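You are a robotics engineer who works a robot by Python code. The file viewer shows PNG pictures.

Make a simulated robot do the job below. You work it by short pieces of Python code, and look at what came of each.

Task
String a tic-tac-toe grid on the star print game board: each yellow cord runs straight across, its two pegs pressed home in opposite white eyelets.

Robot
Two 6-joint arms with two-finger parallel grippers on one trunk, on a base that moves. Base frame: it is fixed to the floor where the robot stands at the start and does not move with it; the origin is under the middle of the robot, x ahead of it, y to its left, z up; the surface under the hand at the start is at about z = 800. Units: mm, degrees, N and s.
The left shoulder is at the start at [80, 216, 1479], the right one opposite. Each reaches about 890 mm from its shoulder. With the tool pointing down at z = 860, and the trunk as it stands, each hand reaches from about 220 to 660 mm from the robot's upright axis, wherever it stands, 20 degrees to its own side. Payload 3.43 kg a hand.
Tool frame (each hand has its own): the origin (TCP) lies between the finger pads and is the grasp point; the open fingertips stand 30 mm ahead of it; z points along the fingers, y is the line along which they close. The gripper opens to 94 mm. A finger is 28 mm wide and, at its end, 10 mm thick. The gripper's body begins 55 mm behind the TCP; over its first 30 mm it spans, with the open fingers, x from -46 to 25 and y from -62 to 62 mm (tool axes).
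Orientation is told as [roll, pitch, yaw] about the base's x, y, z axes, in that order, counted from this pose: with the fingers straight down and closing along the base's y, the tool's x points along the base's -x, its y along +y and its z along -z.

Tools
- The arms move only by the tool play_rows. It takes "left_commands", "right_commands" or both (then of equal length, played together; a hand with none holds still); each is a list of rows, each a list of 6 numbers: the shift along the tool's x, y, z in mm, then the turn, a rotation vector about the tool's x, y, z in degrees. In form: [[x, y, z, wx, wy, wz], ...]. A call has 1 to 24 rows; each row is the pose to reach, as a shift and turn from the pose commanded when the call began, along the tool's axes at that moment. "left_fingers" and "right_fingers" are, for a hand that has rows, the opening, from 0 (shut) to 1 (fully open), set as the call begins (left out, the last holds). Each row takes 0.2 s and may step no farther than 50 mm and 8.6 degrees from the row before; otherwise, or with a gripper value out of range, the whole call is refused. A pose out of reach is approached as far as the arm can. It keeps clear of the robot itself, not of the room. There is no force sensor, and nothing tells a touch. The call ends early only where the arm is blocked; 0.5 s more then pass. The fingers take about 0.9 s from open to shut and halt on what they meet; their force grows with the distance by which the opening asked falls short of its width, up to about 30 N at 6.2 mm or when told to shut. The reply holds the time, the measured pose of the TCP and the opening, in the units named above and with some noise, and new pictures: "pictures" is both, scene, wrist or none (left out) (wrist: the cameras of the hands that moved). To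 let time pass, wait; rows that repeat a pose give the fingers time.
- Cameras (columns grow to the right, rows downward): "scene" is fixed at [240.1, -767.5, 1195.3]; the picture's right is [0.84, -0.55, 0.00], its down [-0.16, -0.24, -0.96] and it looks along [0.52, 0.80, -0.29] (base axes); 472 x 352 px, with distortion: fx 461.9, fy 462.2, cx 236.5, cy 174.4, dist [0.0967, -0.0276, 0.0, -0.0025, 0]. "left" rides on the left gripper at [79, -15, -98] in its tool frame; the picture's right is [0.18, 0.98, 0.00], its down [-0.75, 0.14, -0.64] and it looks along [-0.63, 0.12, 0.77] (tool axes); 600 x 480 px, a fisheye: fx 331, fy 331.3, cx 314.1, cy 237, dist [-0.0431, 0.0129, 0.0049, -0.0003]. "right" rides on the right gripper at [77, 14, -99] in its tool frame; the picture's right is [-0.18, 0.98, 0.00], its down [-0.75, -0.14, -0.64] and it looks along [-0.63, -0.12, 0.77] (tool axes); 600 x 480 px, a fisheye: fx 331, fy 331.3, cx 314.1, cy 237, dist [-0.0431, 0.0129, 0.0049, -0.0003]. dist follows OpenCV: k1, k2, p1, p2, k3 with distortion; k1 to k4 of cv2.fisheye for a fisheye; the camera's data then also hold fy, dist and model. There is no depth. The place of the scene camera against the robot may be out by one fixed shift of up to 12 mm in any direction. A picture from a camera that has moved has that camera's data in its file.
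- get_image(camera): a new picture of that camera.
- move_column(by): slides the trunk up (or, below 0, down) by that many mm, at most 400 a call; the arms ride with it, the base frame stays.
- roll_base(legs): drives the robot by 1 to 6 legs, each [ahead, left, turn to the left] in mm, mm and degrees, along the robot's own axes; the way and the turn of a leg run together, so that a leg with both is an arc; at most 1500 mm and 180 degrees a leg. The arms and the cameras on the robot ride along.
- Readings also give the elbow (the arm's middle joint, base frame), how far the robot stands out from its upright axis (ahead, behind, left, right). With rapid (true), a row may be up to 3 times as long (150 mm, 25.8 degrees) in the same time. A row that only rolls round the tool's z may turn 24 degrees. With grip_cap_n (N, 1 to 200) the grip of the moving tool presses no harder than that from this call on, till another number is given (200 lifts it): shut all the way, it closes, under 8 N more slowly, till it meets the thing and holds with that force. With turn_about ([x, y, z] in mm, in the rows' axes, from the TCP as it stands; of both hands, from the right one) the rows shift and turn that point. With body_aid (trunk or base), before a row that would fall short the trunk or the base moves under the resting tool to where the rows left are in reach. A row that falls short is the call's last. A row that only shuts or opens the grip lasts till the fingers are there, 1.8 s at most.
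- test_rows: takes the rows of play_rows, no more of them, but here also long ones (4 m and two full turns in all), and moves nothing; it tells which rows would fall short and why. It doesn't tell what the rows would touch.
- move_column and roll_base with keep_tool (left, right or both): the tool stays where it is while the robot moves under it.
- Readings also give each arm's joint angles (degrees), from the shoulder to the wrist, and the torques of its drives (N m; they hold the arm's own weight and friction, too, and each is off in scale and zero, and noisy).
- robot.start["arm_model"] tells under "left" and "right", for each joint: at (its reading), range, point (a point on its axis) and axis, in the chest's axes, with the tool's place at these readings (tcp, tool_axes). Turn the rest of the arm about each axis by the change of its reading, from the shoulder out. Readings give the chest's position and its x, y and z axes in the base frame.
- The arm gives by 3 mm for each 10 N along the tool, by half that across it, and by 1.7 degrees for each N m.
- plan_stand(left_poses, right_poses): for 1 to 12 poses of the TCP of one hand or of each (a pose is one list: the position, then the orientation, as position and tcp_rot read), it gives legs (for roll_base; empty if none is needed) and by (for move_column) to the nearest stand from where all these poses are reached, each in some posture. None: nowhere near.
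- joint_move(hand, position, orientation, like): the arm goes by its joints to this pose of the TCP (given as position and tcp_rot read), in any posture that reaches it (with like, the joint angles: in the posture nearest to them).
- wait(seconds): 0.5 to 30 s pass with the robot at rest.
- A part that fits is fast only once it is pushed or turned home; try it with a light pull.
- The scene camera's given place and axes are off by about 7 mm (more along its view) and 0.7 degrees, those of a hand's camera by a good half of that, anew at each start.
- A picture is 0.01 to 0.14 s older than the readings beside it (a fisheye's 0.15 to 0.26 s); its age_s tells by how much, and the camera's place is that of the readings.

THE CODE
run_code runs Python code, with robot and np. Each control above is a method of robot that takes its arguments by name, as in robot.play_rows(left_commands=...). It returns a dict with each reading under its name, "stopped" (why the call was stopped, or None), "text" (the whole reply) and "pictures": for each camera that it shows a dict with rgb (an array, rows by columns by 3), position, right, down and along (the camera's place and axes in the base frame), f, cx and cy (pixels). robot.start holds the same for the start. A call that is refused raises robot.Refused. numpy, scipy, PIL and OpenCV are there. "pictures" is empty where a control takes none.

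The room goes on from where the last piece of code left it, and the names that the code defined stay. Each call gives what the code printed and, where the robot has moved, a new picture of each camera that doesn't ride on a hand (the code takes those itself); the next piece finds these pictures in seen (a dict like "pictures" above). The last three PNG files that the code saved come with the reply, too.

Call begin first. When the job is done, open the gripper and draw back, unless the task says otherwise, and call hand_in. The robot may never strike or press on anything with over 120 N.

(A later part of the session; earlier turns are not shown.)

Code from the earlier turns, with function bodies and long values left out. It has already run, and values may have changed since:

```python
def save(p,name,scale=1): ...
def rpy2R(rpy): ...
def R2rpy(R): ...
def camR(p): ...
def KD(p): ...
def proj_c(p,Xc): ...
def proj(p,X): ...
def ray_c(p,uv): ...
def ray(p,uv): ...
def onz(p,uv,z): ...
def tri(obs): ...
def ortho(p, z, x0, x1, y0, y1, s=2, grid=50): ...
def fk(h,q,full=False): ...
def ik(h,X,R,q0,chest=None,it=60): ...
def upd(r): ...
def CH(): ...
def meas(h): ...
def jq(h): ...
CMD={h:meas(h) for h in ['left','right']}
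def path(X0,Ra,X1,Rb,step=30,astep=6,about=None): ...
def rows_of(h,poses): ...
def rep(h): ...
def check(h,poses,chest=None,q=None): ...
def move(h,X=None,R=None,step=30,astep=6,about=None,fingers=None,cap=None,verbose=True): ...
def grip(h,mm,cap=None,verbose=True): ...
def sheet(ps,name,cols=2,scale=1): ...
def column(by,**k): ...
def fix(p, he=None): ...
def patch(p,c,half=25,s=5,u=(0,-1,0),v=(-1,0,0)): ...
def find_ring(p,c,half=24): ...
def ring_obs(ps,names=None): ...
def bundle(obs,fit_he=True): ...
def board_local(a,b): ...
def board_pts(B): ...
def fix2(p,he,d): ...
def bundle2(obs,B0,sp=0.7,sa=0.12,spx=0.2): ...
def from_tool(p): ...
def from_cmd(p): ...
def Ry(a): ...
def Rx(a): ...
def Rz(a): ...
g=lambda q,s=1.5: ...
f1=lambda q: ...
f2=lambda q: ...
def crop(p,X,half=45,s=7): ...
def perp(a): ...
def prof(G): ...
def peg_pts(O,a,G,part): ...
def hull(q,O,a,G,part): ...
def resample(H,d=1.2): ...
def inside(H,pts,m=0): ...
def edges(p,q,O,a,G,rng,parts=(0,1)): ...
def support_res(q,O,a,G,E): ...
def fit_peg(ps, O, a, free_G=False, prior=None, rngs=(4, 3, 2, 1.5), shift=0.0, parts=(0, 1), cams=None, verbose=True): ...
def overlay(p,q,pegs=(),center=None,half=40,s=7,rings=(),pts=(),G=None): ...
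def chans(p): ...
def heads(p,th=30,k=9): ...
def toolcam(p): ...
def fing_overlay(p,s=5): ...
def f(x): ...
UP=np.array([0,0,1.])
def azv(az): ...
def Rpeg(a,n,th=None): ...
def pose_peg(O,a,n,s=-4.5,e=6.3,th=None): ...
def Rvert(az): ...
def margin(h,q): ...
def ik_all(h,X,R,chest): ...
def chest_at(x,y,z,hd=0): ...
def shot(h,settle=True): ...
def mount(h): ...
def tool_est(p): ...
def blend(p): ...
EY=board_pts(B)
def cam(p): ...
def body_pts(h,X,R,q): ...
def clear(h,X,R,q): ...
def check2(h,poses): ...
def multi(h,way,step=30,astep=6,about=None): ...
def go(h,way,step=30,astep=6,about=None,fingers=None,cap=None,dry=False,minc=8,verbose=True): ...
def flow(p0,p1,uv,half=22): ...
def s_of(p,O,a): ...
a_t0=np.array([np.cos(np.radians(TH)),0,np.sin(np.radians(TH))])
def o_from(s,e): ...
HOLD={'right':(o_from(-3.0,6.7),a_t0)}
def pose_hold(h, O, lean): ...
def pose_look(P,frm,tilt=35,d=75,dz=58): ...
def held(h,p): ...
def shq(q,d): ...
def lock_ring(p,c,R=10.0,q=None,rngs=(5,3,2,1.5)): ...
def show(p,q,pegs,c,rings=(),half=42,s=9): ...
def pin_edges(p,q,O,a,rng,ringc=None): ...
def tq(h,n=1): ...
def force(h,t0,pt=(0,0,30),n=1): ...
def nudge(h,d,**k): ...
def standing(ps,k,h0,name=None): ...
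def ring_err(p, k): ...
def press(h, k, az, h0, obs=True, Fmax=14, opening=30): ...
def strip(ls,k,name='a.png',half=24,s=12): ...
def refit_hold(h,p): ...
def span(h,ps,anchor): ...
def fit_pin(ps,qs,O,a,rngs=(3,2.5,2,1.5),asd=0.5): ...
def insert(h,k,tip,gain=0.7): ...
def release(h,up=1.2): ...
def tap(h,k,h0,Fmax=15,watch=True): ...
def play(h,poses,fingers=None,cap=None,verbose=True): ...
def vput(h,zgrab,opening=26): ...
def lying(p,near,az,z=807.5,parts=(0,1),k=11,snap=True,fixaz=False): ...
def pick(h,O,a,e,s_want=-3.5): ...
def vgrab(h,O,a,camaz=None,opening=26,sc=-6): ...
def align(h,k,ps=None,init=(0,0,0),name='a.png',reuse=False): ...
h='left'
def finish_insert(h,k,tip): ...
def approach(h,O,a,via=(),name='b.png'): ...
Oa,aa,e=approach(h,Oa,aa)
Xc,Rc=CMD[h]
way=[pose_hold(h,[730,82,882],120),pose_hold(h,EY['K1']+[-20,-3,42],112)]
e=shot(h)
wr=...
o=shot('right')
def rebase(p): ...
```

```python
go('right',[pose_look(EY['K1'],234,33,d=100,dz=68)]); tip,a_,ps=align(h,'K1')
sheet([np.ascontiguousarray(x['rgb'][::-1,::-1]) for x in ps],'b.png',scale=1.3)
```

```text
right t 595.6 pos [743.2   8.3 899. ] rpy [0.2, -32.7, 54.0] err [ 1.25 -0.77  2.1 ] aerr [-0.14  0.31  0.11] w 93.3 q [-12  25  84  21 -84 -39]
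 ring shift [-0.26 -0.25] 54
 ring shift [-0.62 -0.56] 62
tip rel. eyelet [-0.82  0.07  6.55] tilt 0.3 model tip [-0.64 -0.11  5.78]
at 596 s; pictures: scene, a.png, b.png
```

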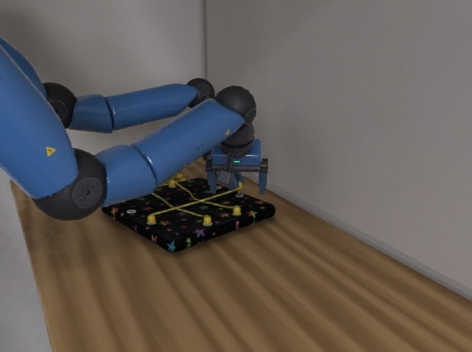

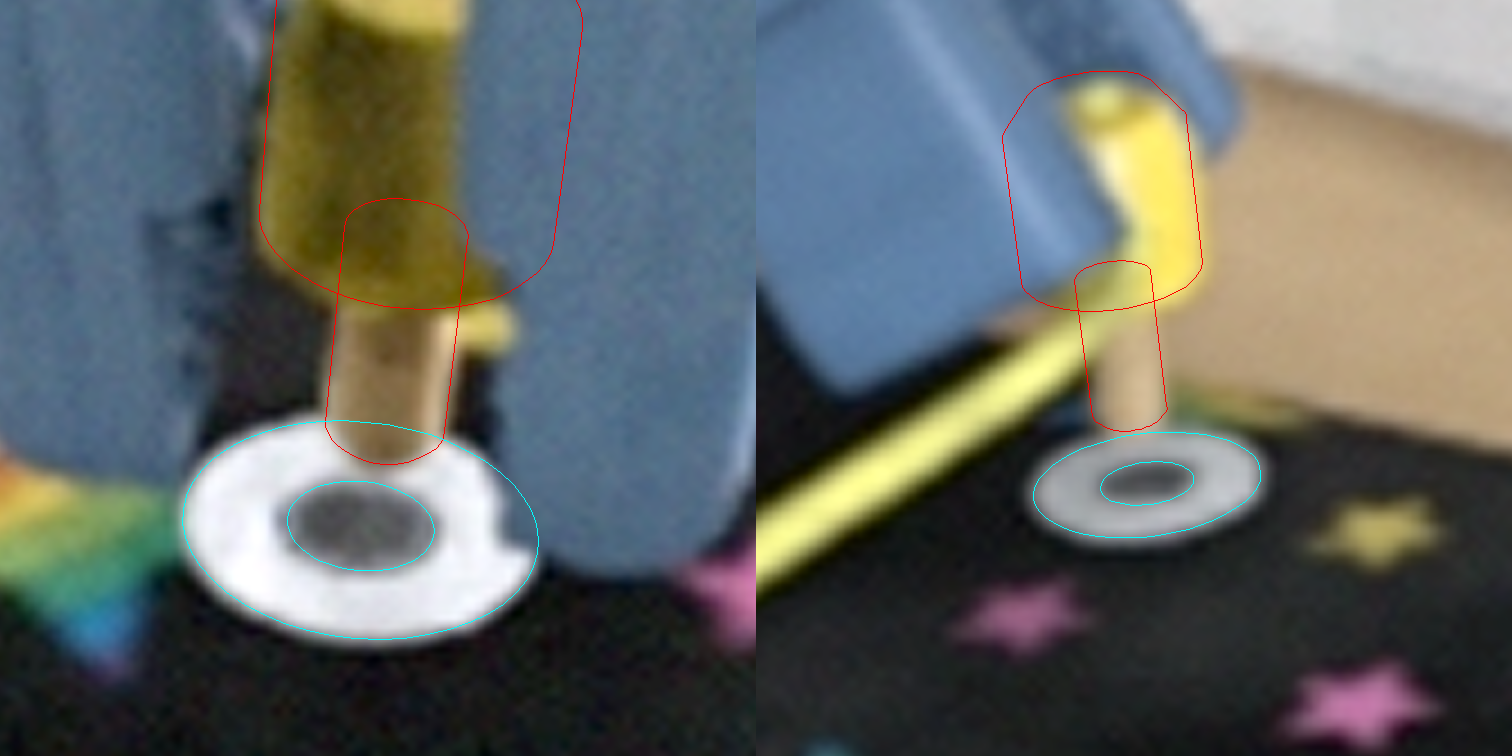

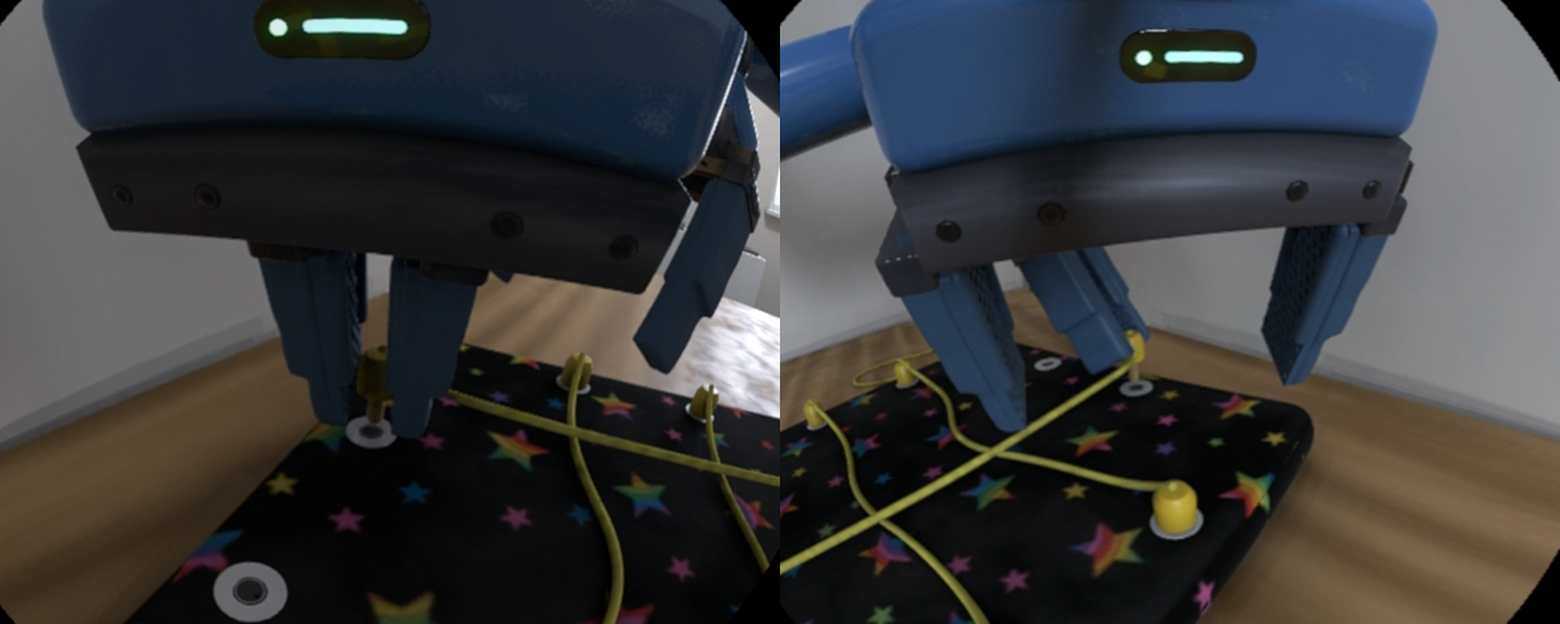

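```python
finish_insert(h,'K1',tip)
```

```text
ring shift [-1.86 -1.58] 47
 ring shift [-0.69 -0.5 ] 61
 depth change 0.5
tip rel. eyelet [ 0.21 -0.64  3.05] tilt 0.2 model tip [-0.7  -0.52  2.14]
tip z (asked) 1.1 F [-0.43  0.04  0.05]
tip z (asked) -0.4 F [-0.56 -0.28 -0.18]
tip z (asked) -1.9 F [-1.03 -0.08  0.25]
tip z (asked) -3.4 F [ 2.23 -1.2   1.46]
tip z (asked) -4.9 F [ 3.33 -1.5   1.78]
tip z (asked) -6.4 F [ 3.43 -1.96  1.28]
tip z (asked) -7.9 F [ 3.05 -1.53  3.74]
tip z (asked) -9.4 F [ 1.36 -0.56  4.74]
tip z (asked) -10.9 F [ 0.82 -0.12  6.05]
tip z (asked) -12.4 F [-0.43 -0.12  8.85]
at 614 s; pictures: scene, b.png, a.png
```

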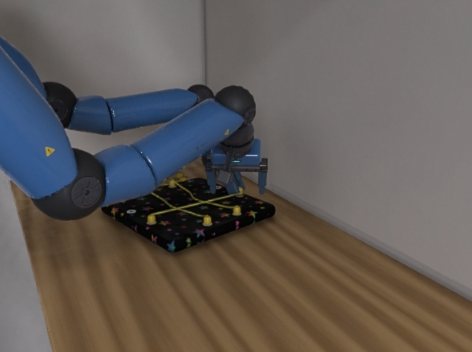

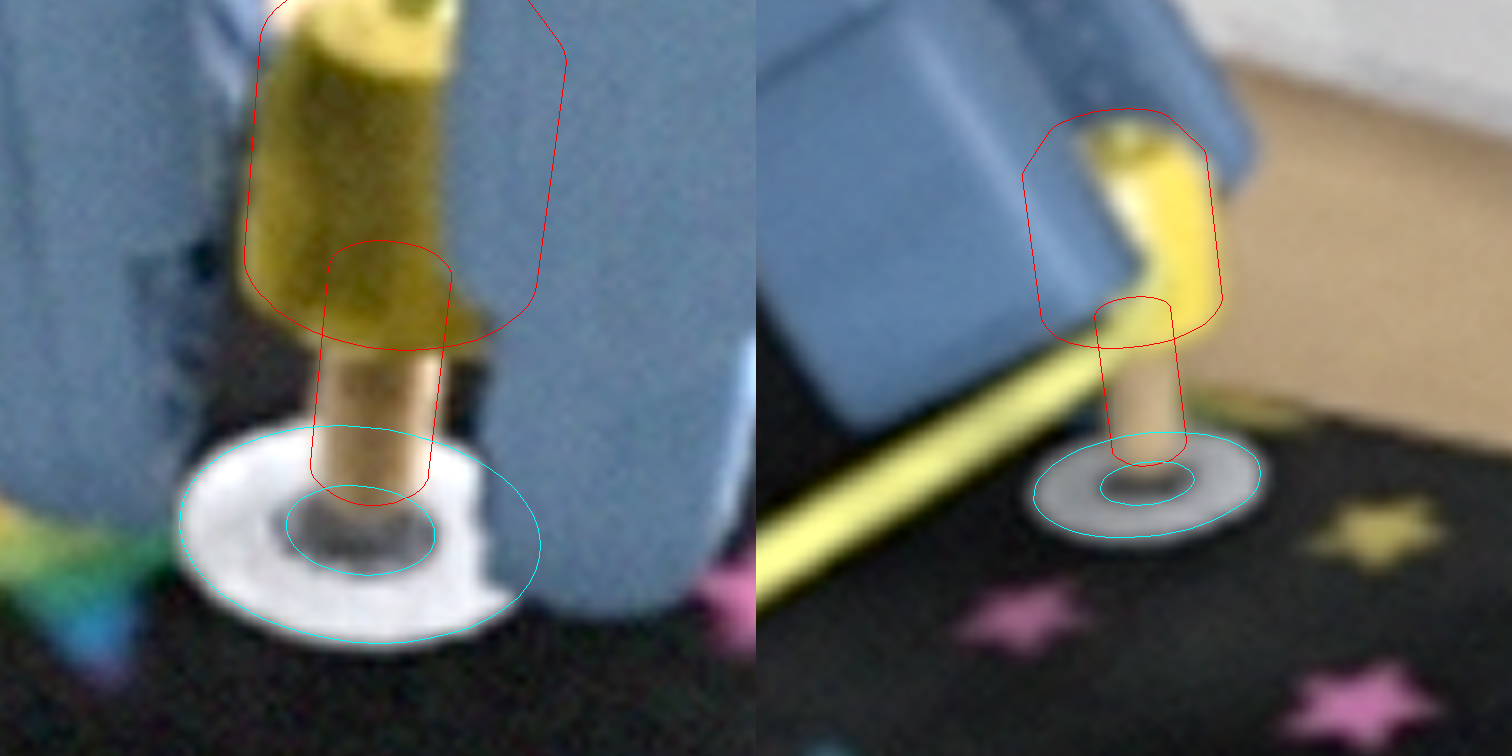

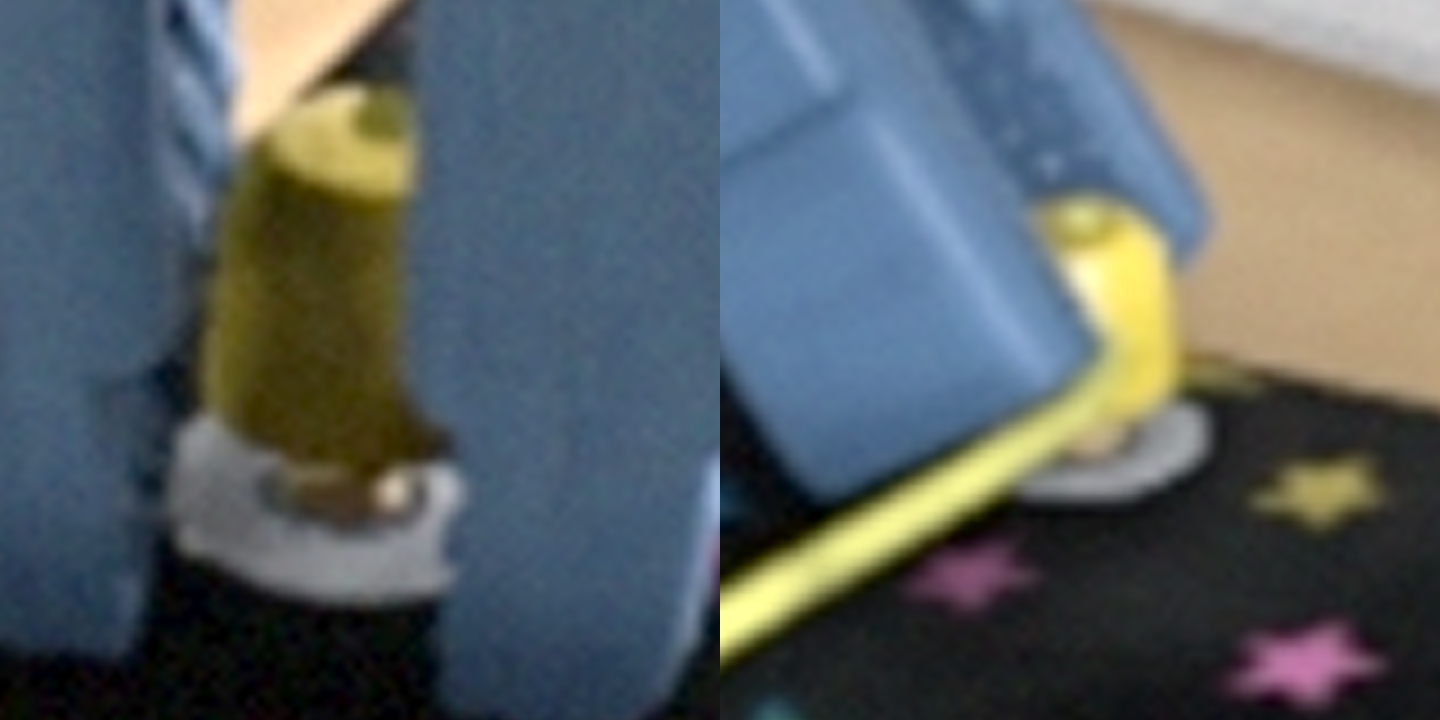

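```python
release(h,2.2)
e=shot('left'); o=shot('right',False); Os,as_=standing([e,o],'K1',5,'b.png'); h0=(Os-EY['K1'])[2]
sheet([np.ascontiguousarray(x['rgb'][::-1,::-1]) for x in (e,o)],'a.png',scale=1.3)
```

```text
K1 shoulder rel. eyelet [-0.18 -0.61  4.11] tilt 0.5
at 617 s; pictures: scene, b.png, a.png
```

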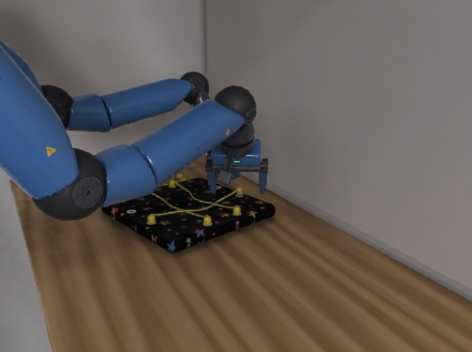

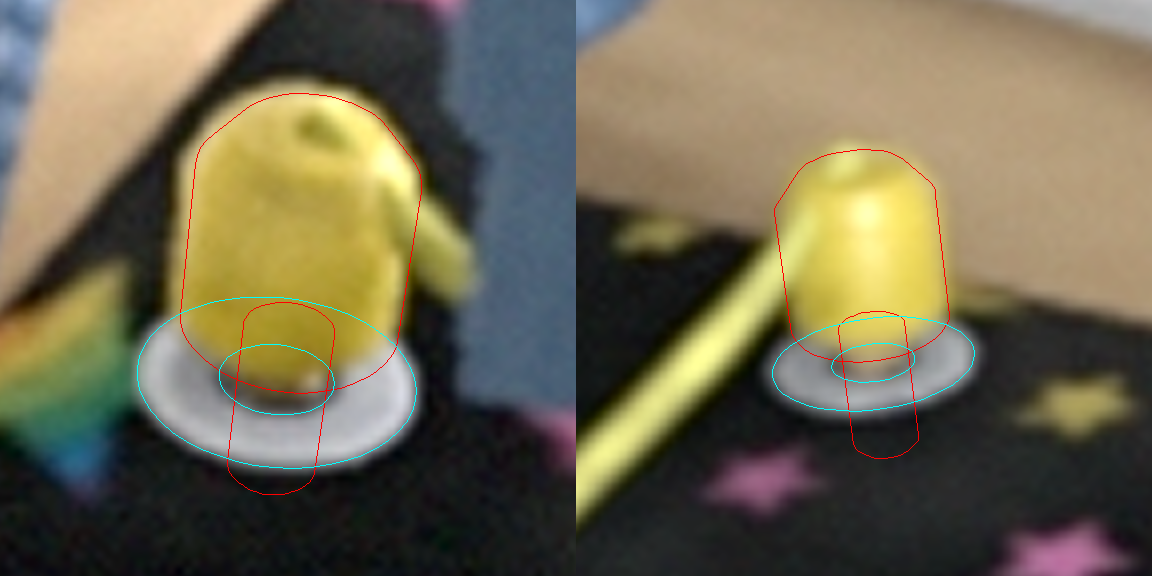

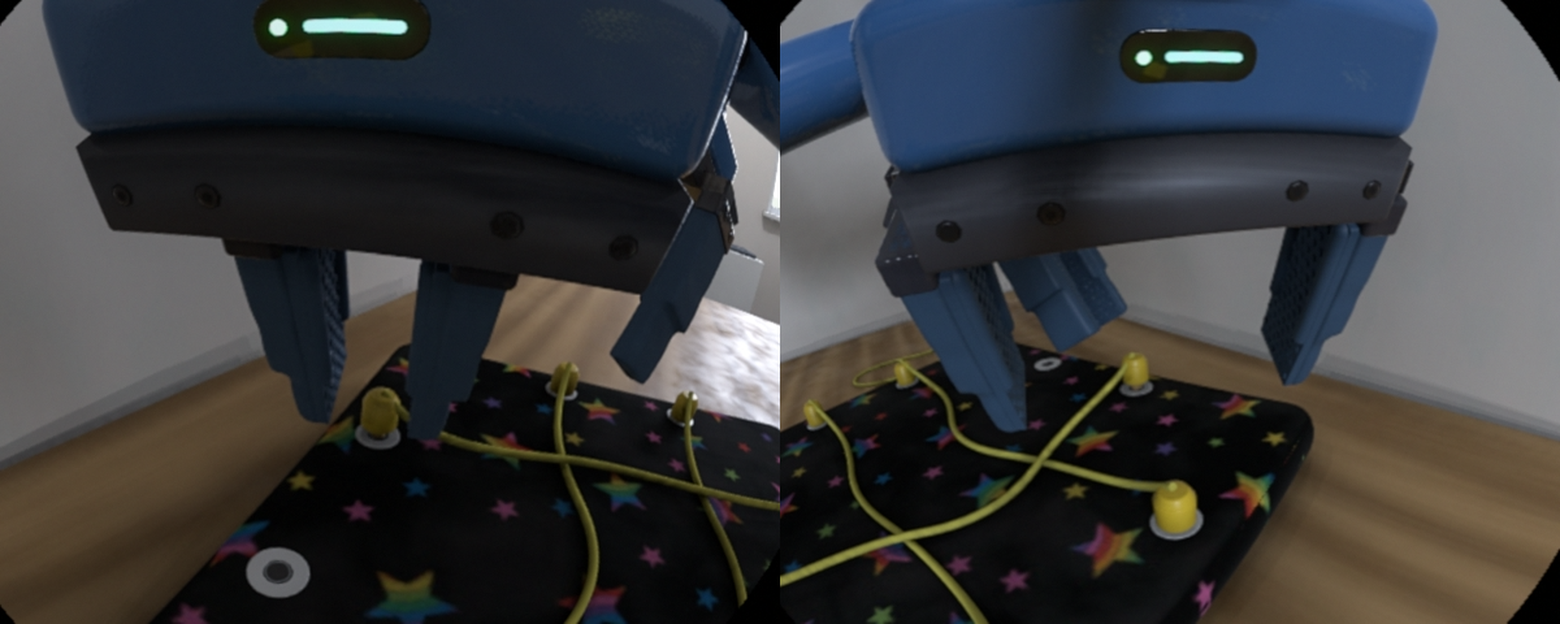

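```python
go('right',[pose_look(EY['K1'],240,36,d=135,dz=66)])
way=[(EY['K1']+[-5,12,78],Rvert(140)),(EY['K1']+[0,0,70],Rvert(175))]
if go(h,way+[(EY['K1']+[0,0,32],Rvert(175))],dry=True):
    go(h,way,fingers=40/94); tap(h,'K1',h0)
```

```text
right t 617.7 pos [733.5 -27.9 894.9] rpy [0.2, -36.0, 60.1] err [ 0.27 -0.96  0.  ] aerr [0.08 0.14 0.22] w 93.3 q [ -7  23  86  28 -86 -50]
left {'q': [-14, 55, 29, 0, -84, 9], 'err': 0.0, 'margin': 17.3, 'jump': 7, 'table': 116, 'board': 87, 'wall': 62, 'side': 278}
left t 620.7 pos [800.5  89.  897.9] rpy [-0.1, -0.2, -4.5] err [-0.23 -0.97 -1.  ] aerr [-0.12 -0.19  0.5 ] w 40.6 q [-14  52  41   0 -93  10]
centre [-0.7  -0.7  69.72] 37
 down 2 F [-0.17  0.06 -0.61] tcp over ring 50.8
 down 4 F [-0.48  0.34  3.06] tcp over ring 50.1
 down 6 F [-1.29  0.53  5.32] tcp over ring 50.6
 down 8 F [-1.6   0.65  5.21] tcp over ring 47.3
 down 10 F [-2.96  0.89  6.96] tcp over ring 45.0
 down 12 F [-3.17  1.39  9.27] tcp over ring 44.9
 down 14 F [-4.47  1.64 13.36] tcp over ring 44.8
 down 16 F [-6.28  2.37 16.87] tcp over ring 44.7
at 633 s; pictures: scene, a.png
```

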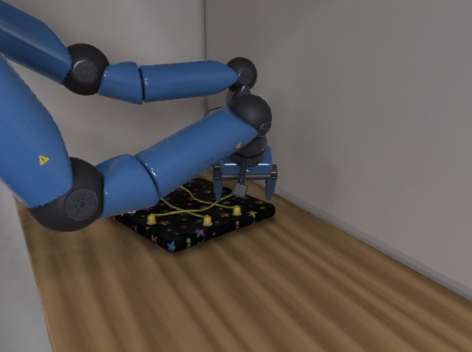

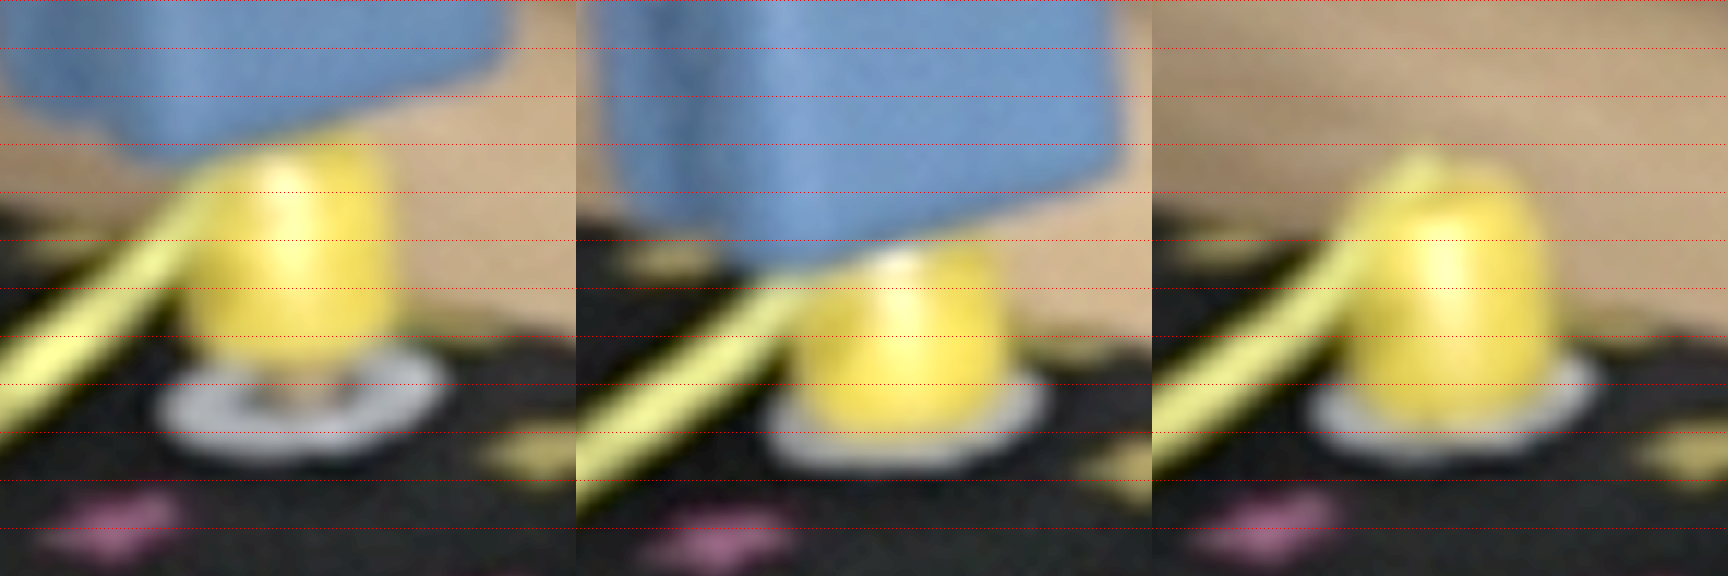

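```python
go('right',[(np.array([660,-130,920.]),rpy2R([0,-33,60]))])
X,R=pose_peg([781,325,807.5],azv(-5),UP)
way=[(np.array([760,230,925.]),Ry(-10)@Rvert(200)),(np.array([740,310,925.]),Ry(-20)@Rvert(280)),(X+[0,10,70],R)]
ok=go(h,way+[(X,R)],dry=True)
if ok:
    go(h,way,fingers=70/94); e=shot(h); save(e,'a.png',1.5); print([(np.round(x[0]).tolist(),onz(cam(e),x[0],807.5).round(1).tolist()) for x in heads(e)])
```

```text
right t 634.9 pos [ 660.5 -128.3  919.6] rpy [-0.1, -33.3, 59.9] err [ 0.5  1.7 -0.4] aerr [ 0.22 -0.22 -0.15] w 93.3 q [   5   13  106   30 -102  -54]
left {'q': [14, 6, 84, 32, -34, 143], 'err': 0.0, 'margin': 11.0, 'jump': 12, 'table': 13, 'board': 14, 'wall': 86, 'side': 145}
left t 642.6 pos [752.4 336.6 895.3] rpy [0.1, 62.1, 175.0] err [-1.38 -0.78 -2.11] aerr [-0.06 -0.1  -0.09] w 70.1 q [ 16   6  96  26 -45 151]
[([571.0, 218.0], [817.5, 42.4, 807.5]), ([256.0, 237.0], [775.6, 358.7, 807.5]), ([310.0, 253.0], [767.4, 323.6, 807.5])]
at 643 s; pictures: scene, a.png
```

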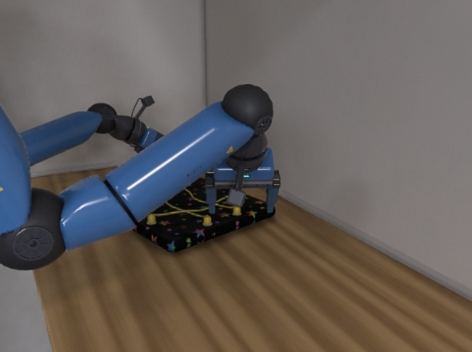

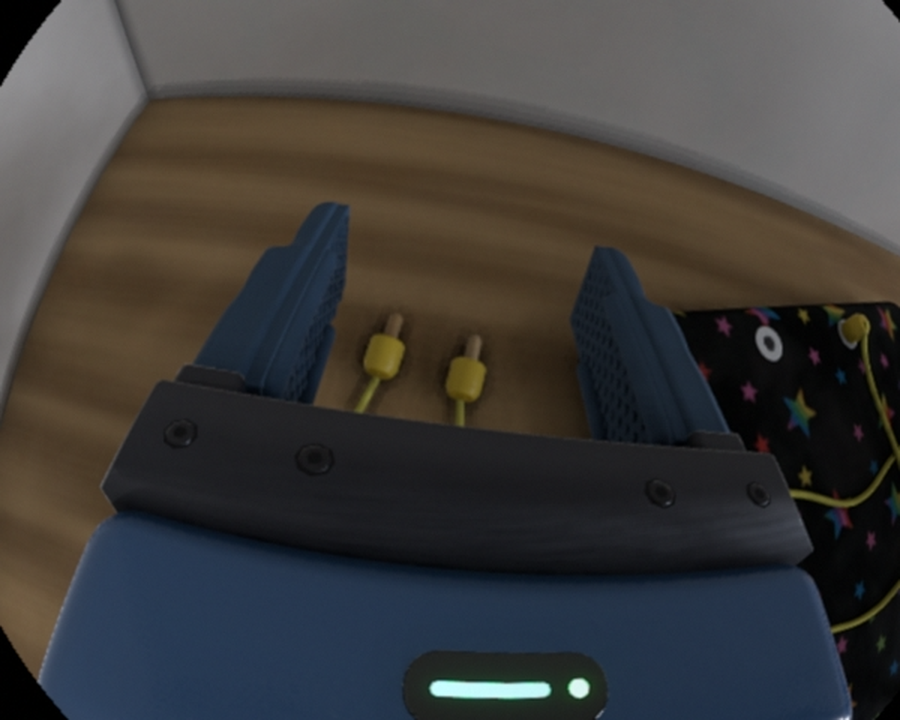

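```python
lying(e,[767,324],-13); lying(e,[776,359],-13)
Oa,aa,aza=lying(e,[767,324],-13,fixaz=True)
Oa,aa,e=approach(h,Oa,aa)
```

```text
lying O [774.72 322.28 807.5 ] az -13.0
lying O [783.07 357.34 807.5 ] az -13.0
lying O [775.02 322.09 807.5 ] az -13.0
left {'q': [18, 7, 83, 44, -41, 128], 'err': 0.0, 'margin': 28.0, 'jump': 7, 'table': 13, 'board': 28, 'wall': 224, 'side': 146}
left t 644.1 pos [748.  328.  880.8] rpy [-0.4, 62.2, 166.7] err [-0.39 -0.23 -1.61] aerr [ 0.14 -0.24  0.05] w 27.3 q [ 18   7  93  37 -48 137]
left t 645.2 pos [747.9 328.8 840.5] rpy [-0.4, 62.2, 166.7] err [-0.49  0.57 -0.91] aerr [ 0.14 -0.24  0.05] w 27.3 q [ 18   7  86  42 -42 130]
lying O [776.21 322.75 807.5 ] az -13.0
lying O [776.21 322.75 807.5 ] az -13.0
at 646 s; pictures: scene, b.png
```

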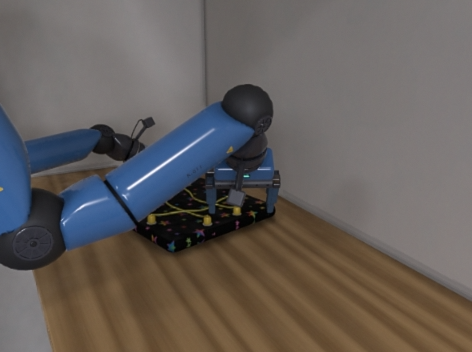

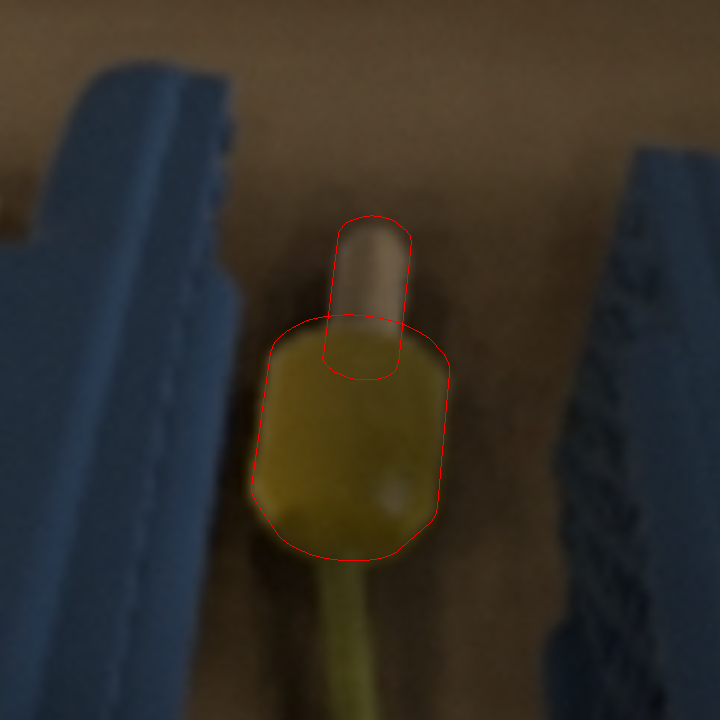

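```python
pick(h,Oa,aa,e,s_want=-4.5)
HOLD[h]=(HOLD[h][0]-0.3*a_t0+[0,0.4,0],a_t0)
Xc,Rc=CMD[h]
way=[(Xc+[0,0,35],Rc),pose_hold(h,[770,290,885],240),pose_hold(h,[780,220,880],195),pose_hold(h,EY['K2']+[0,10,38],180),pose_hold(h,EY['K2']+[0,0,19.5],180)]
wr=[pose_look(EY['K2'],262,33,d=170,dz=85),pose_look(EY['K2'],262,33,d=100,dz=68)]
print(go(h,way,dry=True,about=HOLD[h][0]),go('right',wr,dry=True))
```

```text
lying O [775.73 322.61 807.5 ] az -13.0
correct [-0.04  0.71 -0.  ]
  Fz -0.3 corner 2.5
  Fz 0.2 corner 1.2
  Fz 0.3 corner -0.4
  Fz 3.2 corner -0.4
width 13.5
left {'q': [-9, 23, 85, -4, -80, 9], 'err': 0.0, 'margin': 17.8, 'jump': 5, 'table': 55, 'board': 38, 'wall': 123, 'side': 139}
right {'q': [-14, 41, 56, 30, -84, -67], 'err': 0.0, 'margin': 13.9, 'jump': 9, 'table': 93, 'board': 84, 'wall': 91, 'side': 475}
True True
at 657 s; pictures: scene, a.png
```

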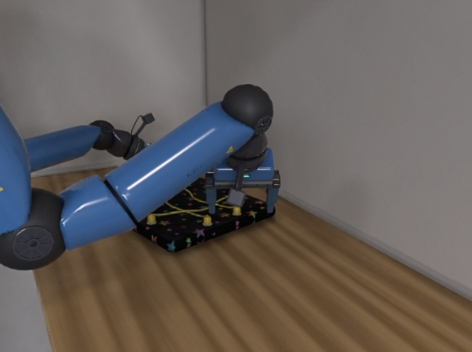

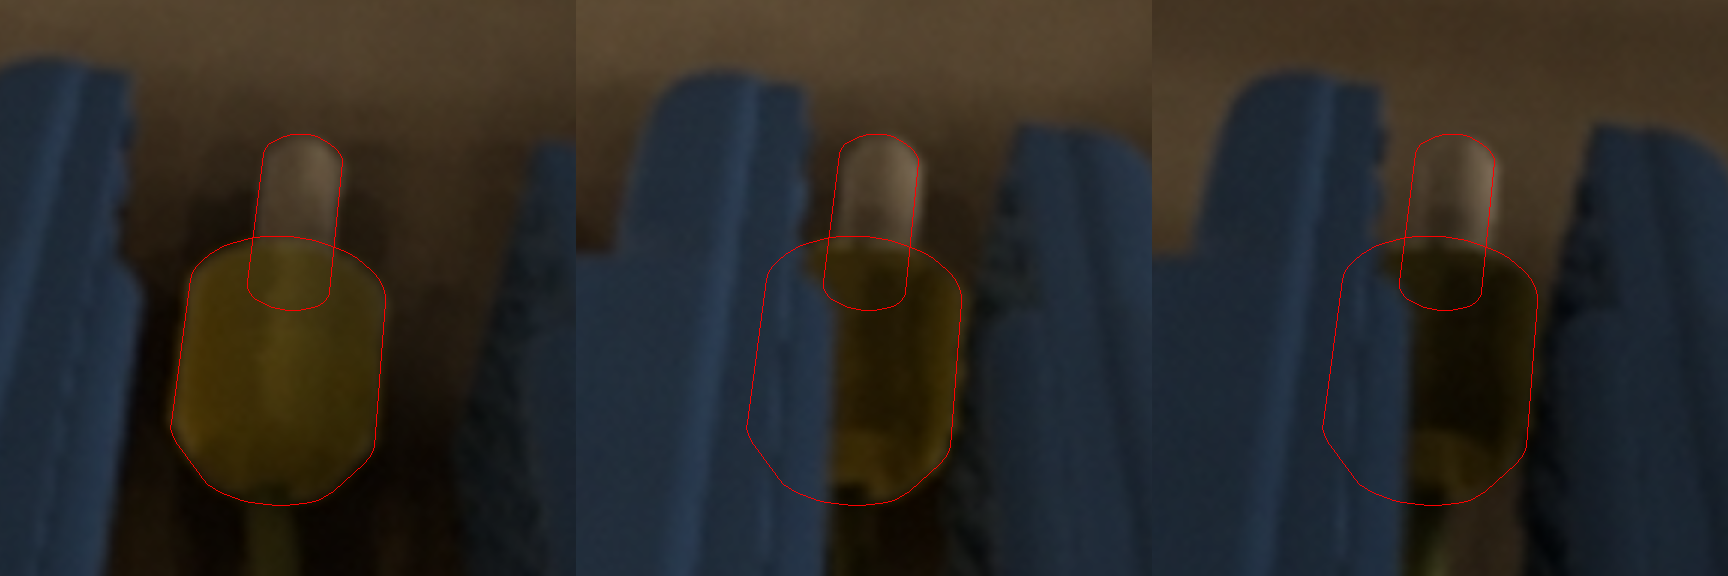

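```python
go(h,way[:-1],about=HOLD[h][0],step=20); go('right',wr); go(h,way[-1:],step=10); tip,a_,ps=align(h,'K2')
sheet([np.ascontiguousarray(x['rgb'][::-1,::-1]) for x in ps],'b.png',scale=1.3)
```

```text
left t 664.7 pos [767.5 177.6 893.5] rpy [0.2, -28.0, 0.3] err [-1.11 -0.95 -0.69] aerr [0.18 0.   0.39] w 13.6 q [ -8  23  88  -4 -83   8]
right t 667.1 pos [777.6  70.4 898.2] rpy [0.1, -32.9, 82.1] err [3.49 0.47 1.3 ] aerr [-0.09  0.1   0.15] w 93.3 q [-14  42  55  30 -84 -68]
left t 668.3 pos [767.6 167.  875.2] rpy [0.2, -27.8, 0.0] err [-1.01 -1.55 -0.49] aerr [0.18 0.2  0.09] w 13.6 q [ -9  22  85  -4 -80   9]
 ring shift [ 0.36 -1.08] 52
 ring shift [-0.49 -0.51] 65
tip rel. eyelet [-1.07 -0.95  7.22] tilt 0.2 model tip [-1.07 -0.8   6.03]
at 669 s; pictures: scene, a.png, b.png
```

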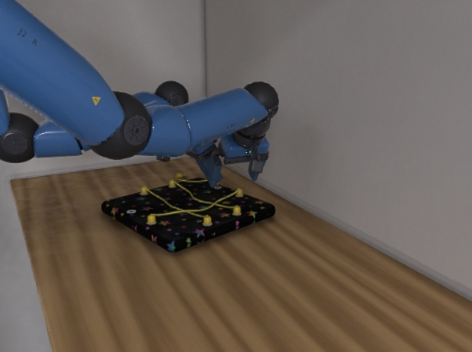

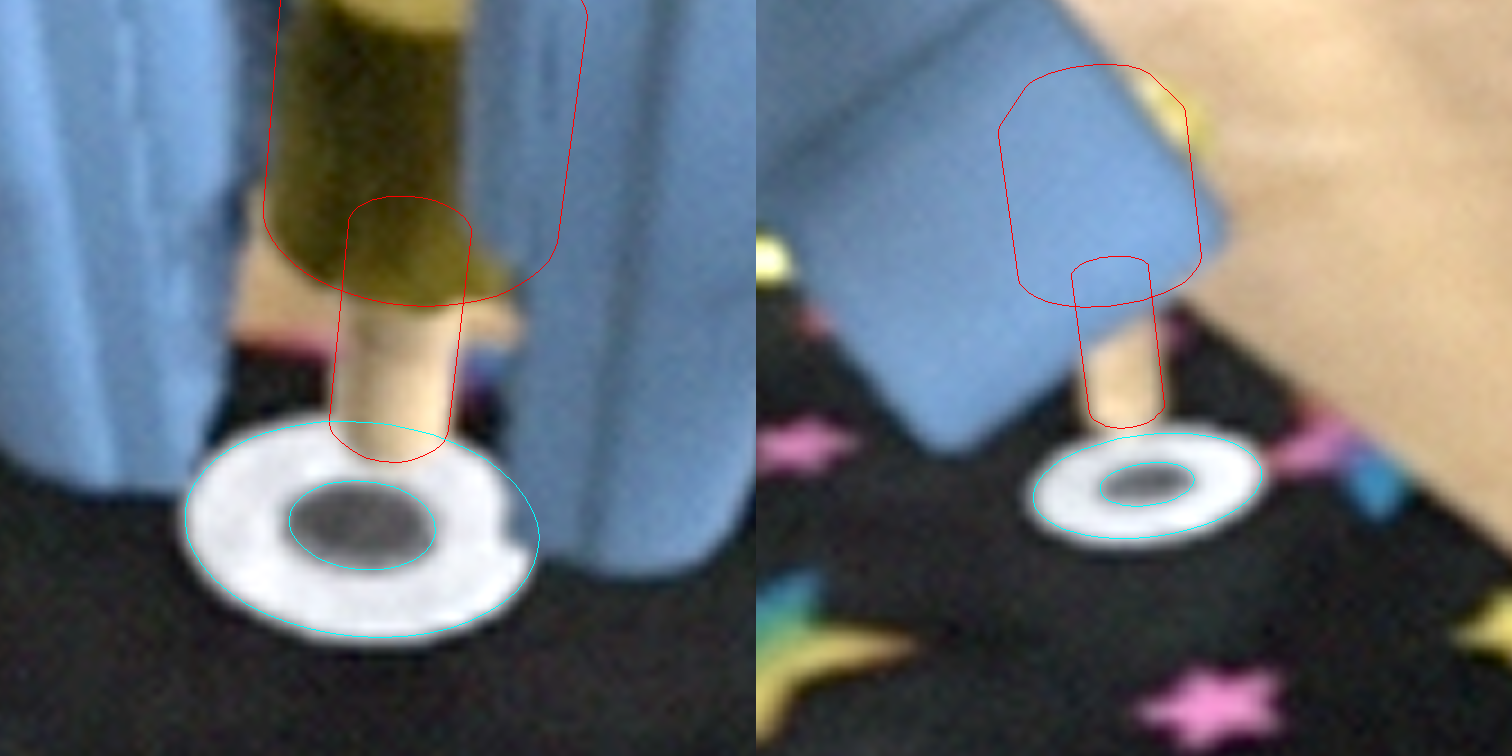

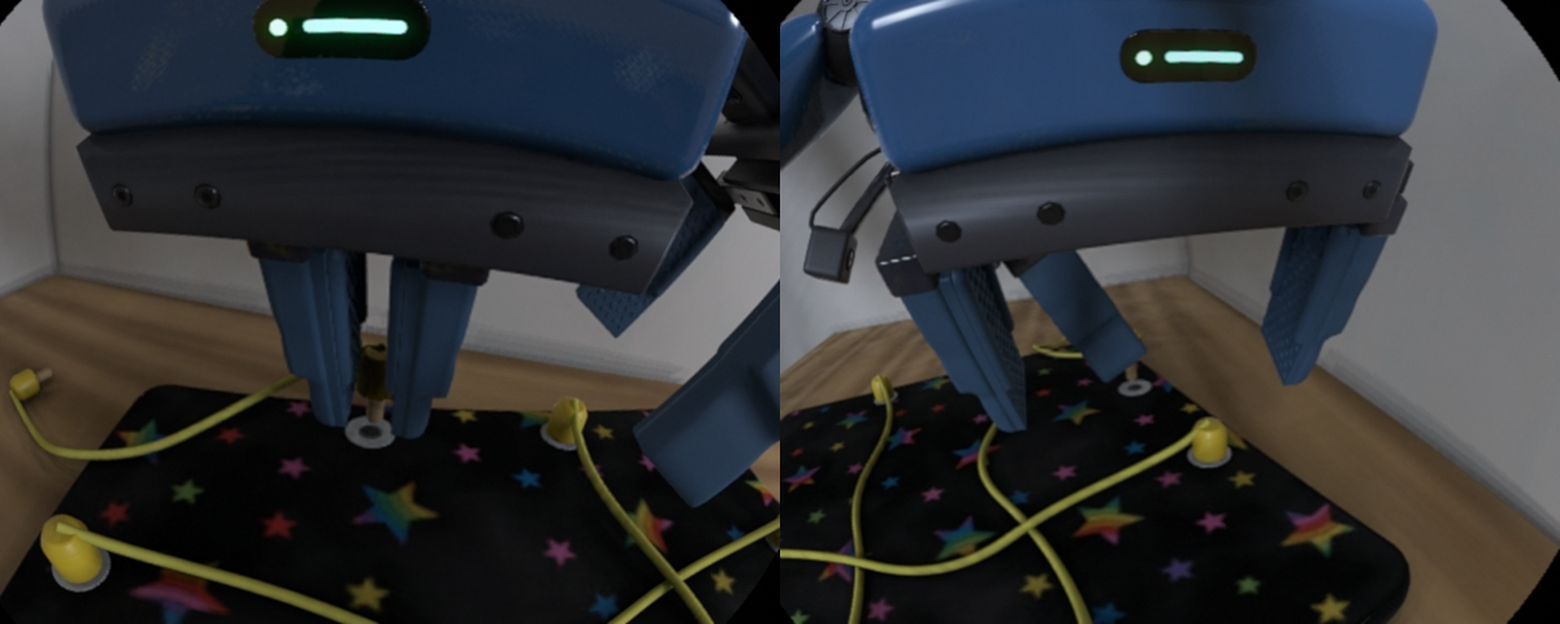

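```python
finish_insert(h,'K2',tip)
```

```text
ring shift [ 0.28 -0.19] 37
 ring shift [-0.58 -0.82] 54
 depth change -0.2
tip rel. eyelet [-0.87 -0.88  2.29] tilt 0.2 model tip [-0.42 -0.68  1.3 ]
tip z (asked) 0.4 F [-0.2  -0.07 -0.28]
tip z (asked) -1.1 F [-0.41 -1.32  1.23]
tip z (asked) -2.6 F [ 0.12 -2.53  1.63]
tip z (asked) -4.1 F [-2.21 -2.22  2.66]
tip z (asked) -5.6 F [ 0.12 -2.58  2.02]
tip z (asked) -7.1 F [-1.28 -2.02  2.53]
tip z (asked) -8.6 F [-2.2  -1.86  4.78]
tip z (asked) -10.1 F [-2.44 -1.45  6.46]
tip z (asked) -11.6 F [ 0.11 -2.63  7.53]
at 680 s; pictures: scene, b.png, a.png
```

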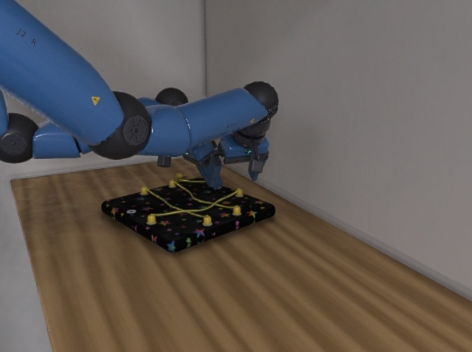

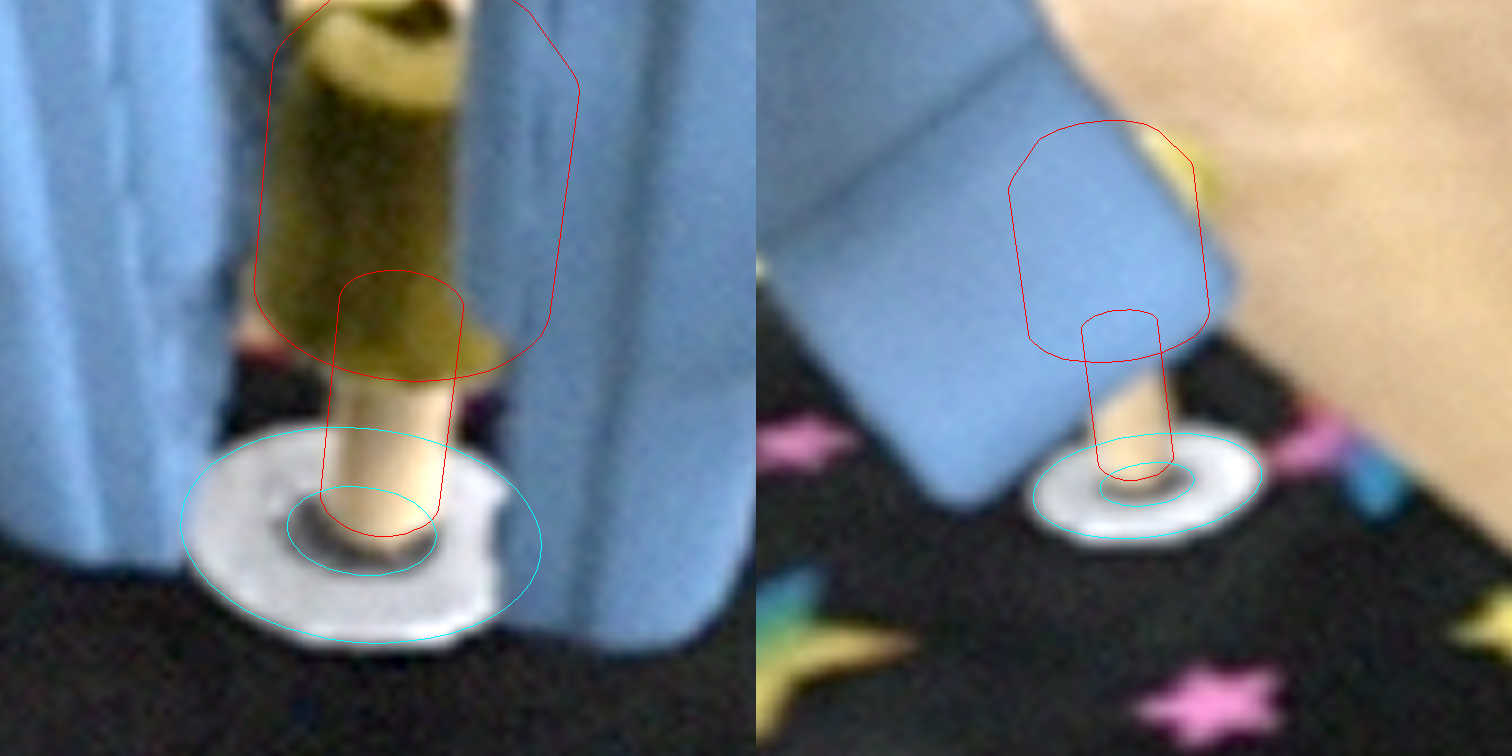

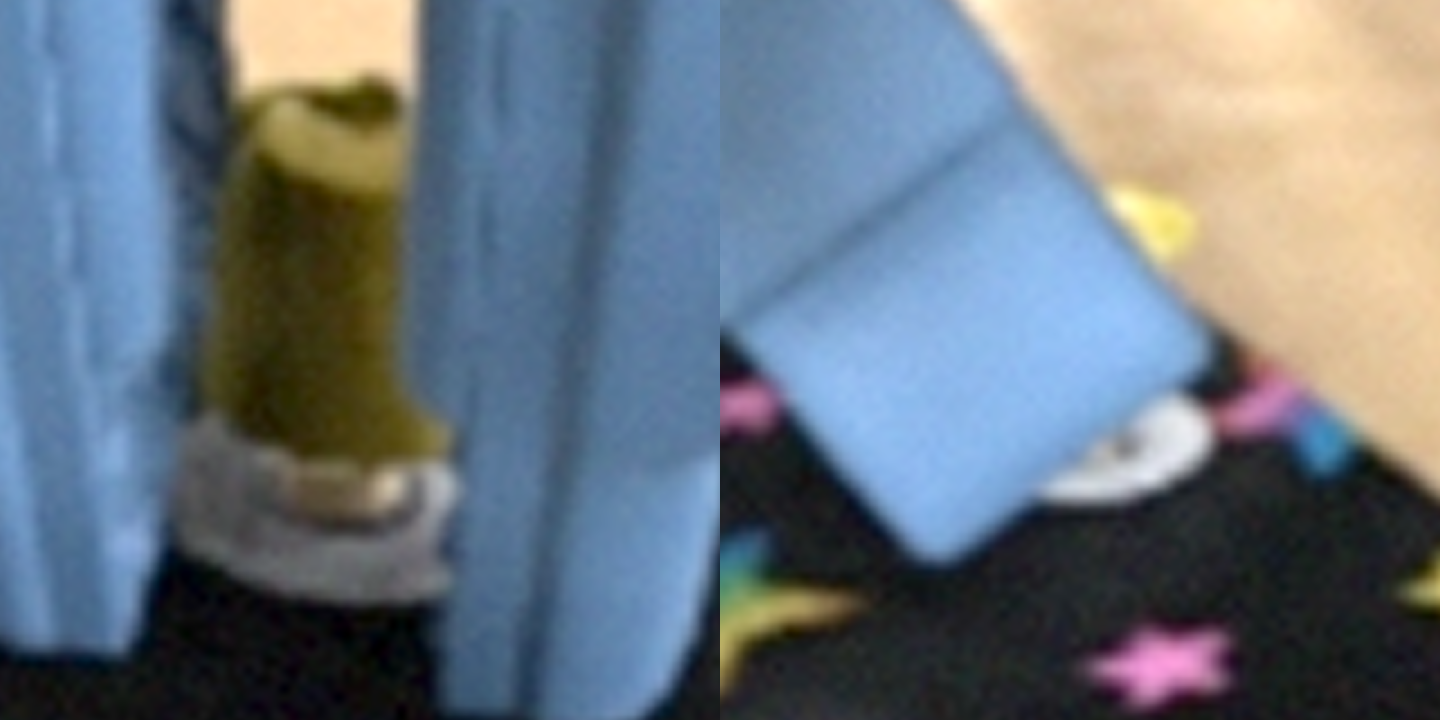

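```python
release(h,2.0)
go('right',[pose_look(EY['K2'],262,36,d=128,dz=66)])
e=shot('left'); o=shot('right',False); Os,as_=standing([e,o],'K2',5,'b.png'); h0=(Os-EY['K2'])[2]
way=[(EY['K2']+[-5,5,78],Rvert(150)),(EY['K2']+[0,0,70],Rvert(115))]
if 2<h0<9 and go(h,way+[(EY['K2']+[0,0,32],Rvert(115))],dry=True):
    go(h,way,fingers=40/94); tap(h,'K2',h0)
```

```text
right t 683.6 pos [770.5  41.3 897.1] rpy [0.1, -36.0, 82.1] err [ 0.29 -0.9   2.2 ] aerr [0.01 0.08 0.16] w 93.3 q [-11  38  60  34 -86 -70]
K2 shoulder rel. eyelet [-0.13  0.1   5.06] tilt 2.3
left {'q': [-7, 45, 48, 0, -93, -58], 'err': 0.0, 'margin': 12.4, 'jump': 7, 'table': 112, 'board': 87, 'wall': 72, 'side': 286}
left t 687.6 pos [787.1 169.5 898.1] rpy [-0.1, -0.2, -65.0] err [-0.92  0.55 -0.8 ] aerr [-0.22  0.01 -0.  ] w 40.2 q [  -7   45   55    0 -100  -58]
centre [-1.45 -0.61 68.88] 39
 down 2 F [-0.14  0.25 -0.08] tcp over ring 52.8
 down 4 F [-0.15  0.12 -0.56] tcp over ring 50.4
 down 6 F [-1.1  -0.    4.88] tcp over ring 49.7
 down 8 F [-0.88 -0.01  5.26] tcp over ring 49.9
 down 10 F [-1.37  0.17  5.04] tcp over ring 48.0
 down 12 F [-1.8  -0.15  5.62] tcp over ring 43.8
 down 14 F [-3.23  0.7   8.81] tcp over ring 43.7
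 down 16 F [-4.1   0.03 11.83] tcp over ring 43.6
 down 18 F [-4.74  1.02 15.55] tcp over ring 43.6
at 702 s; pictures: scene, b.png, a.png
```

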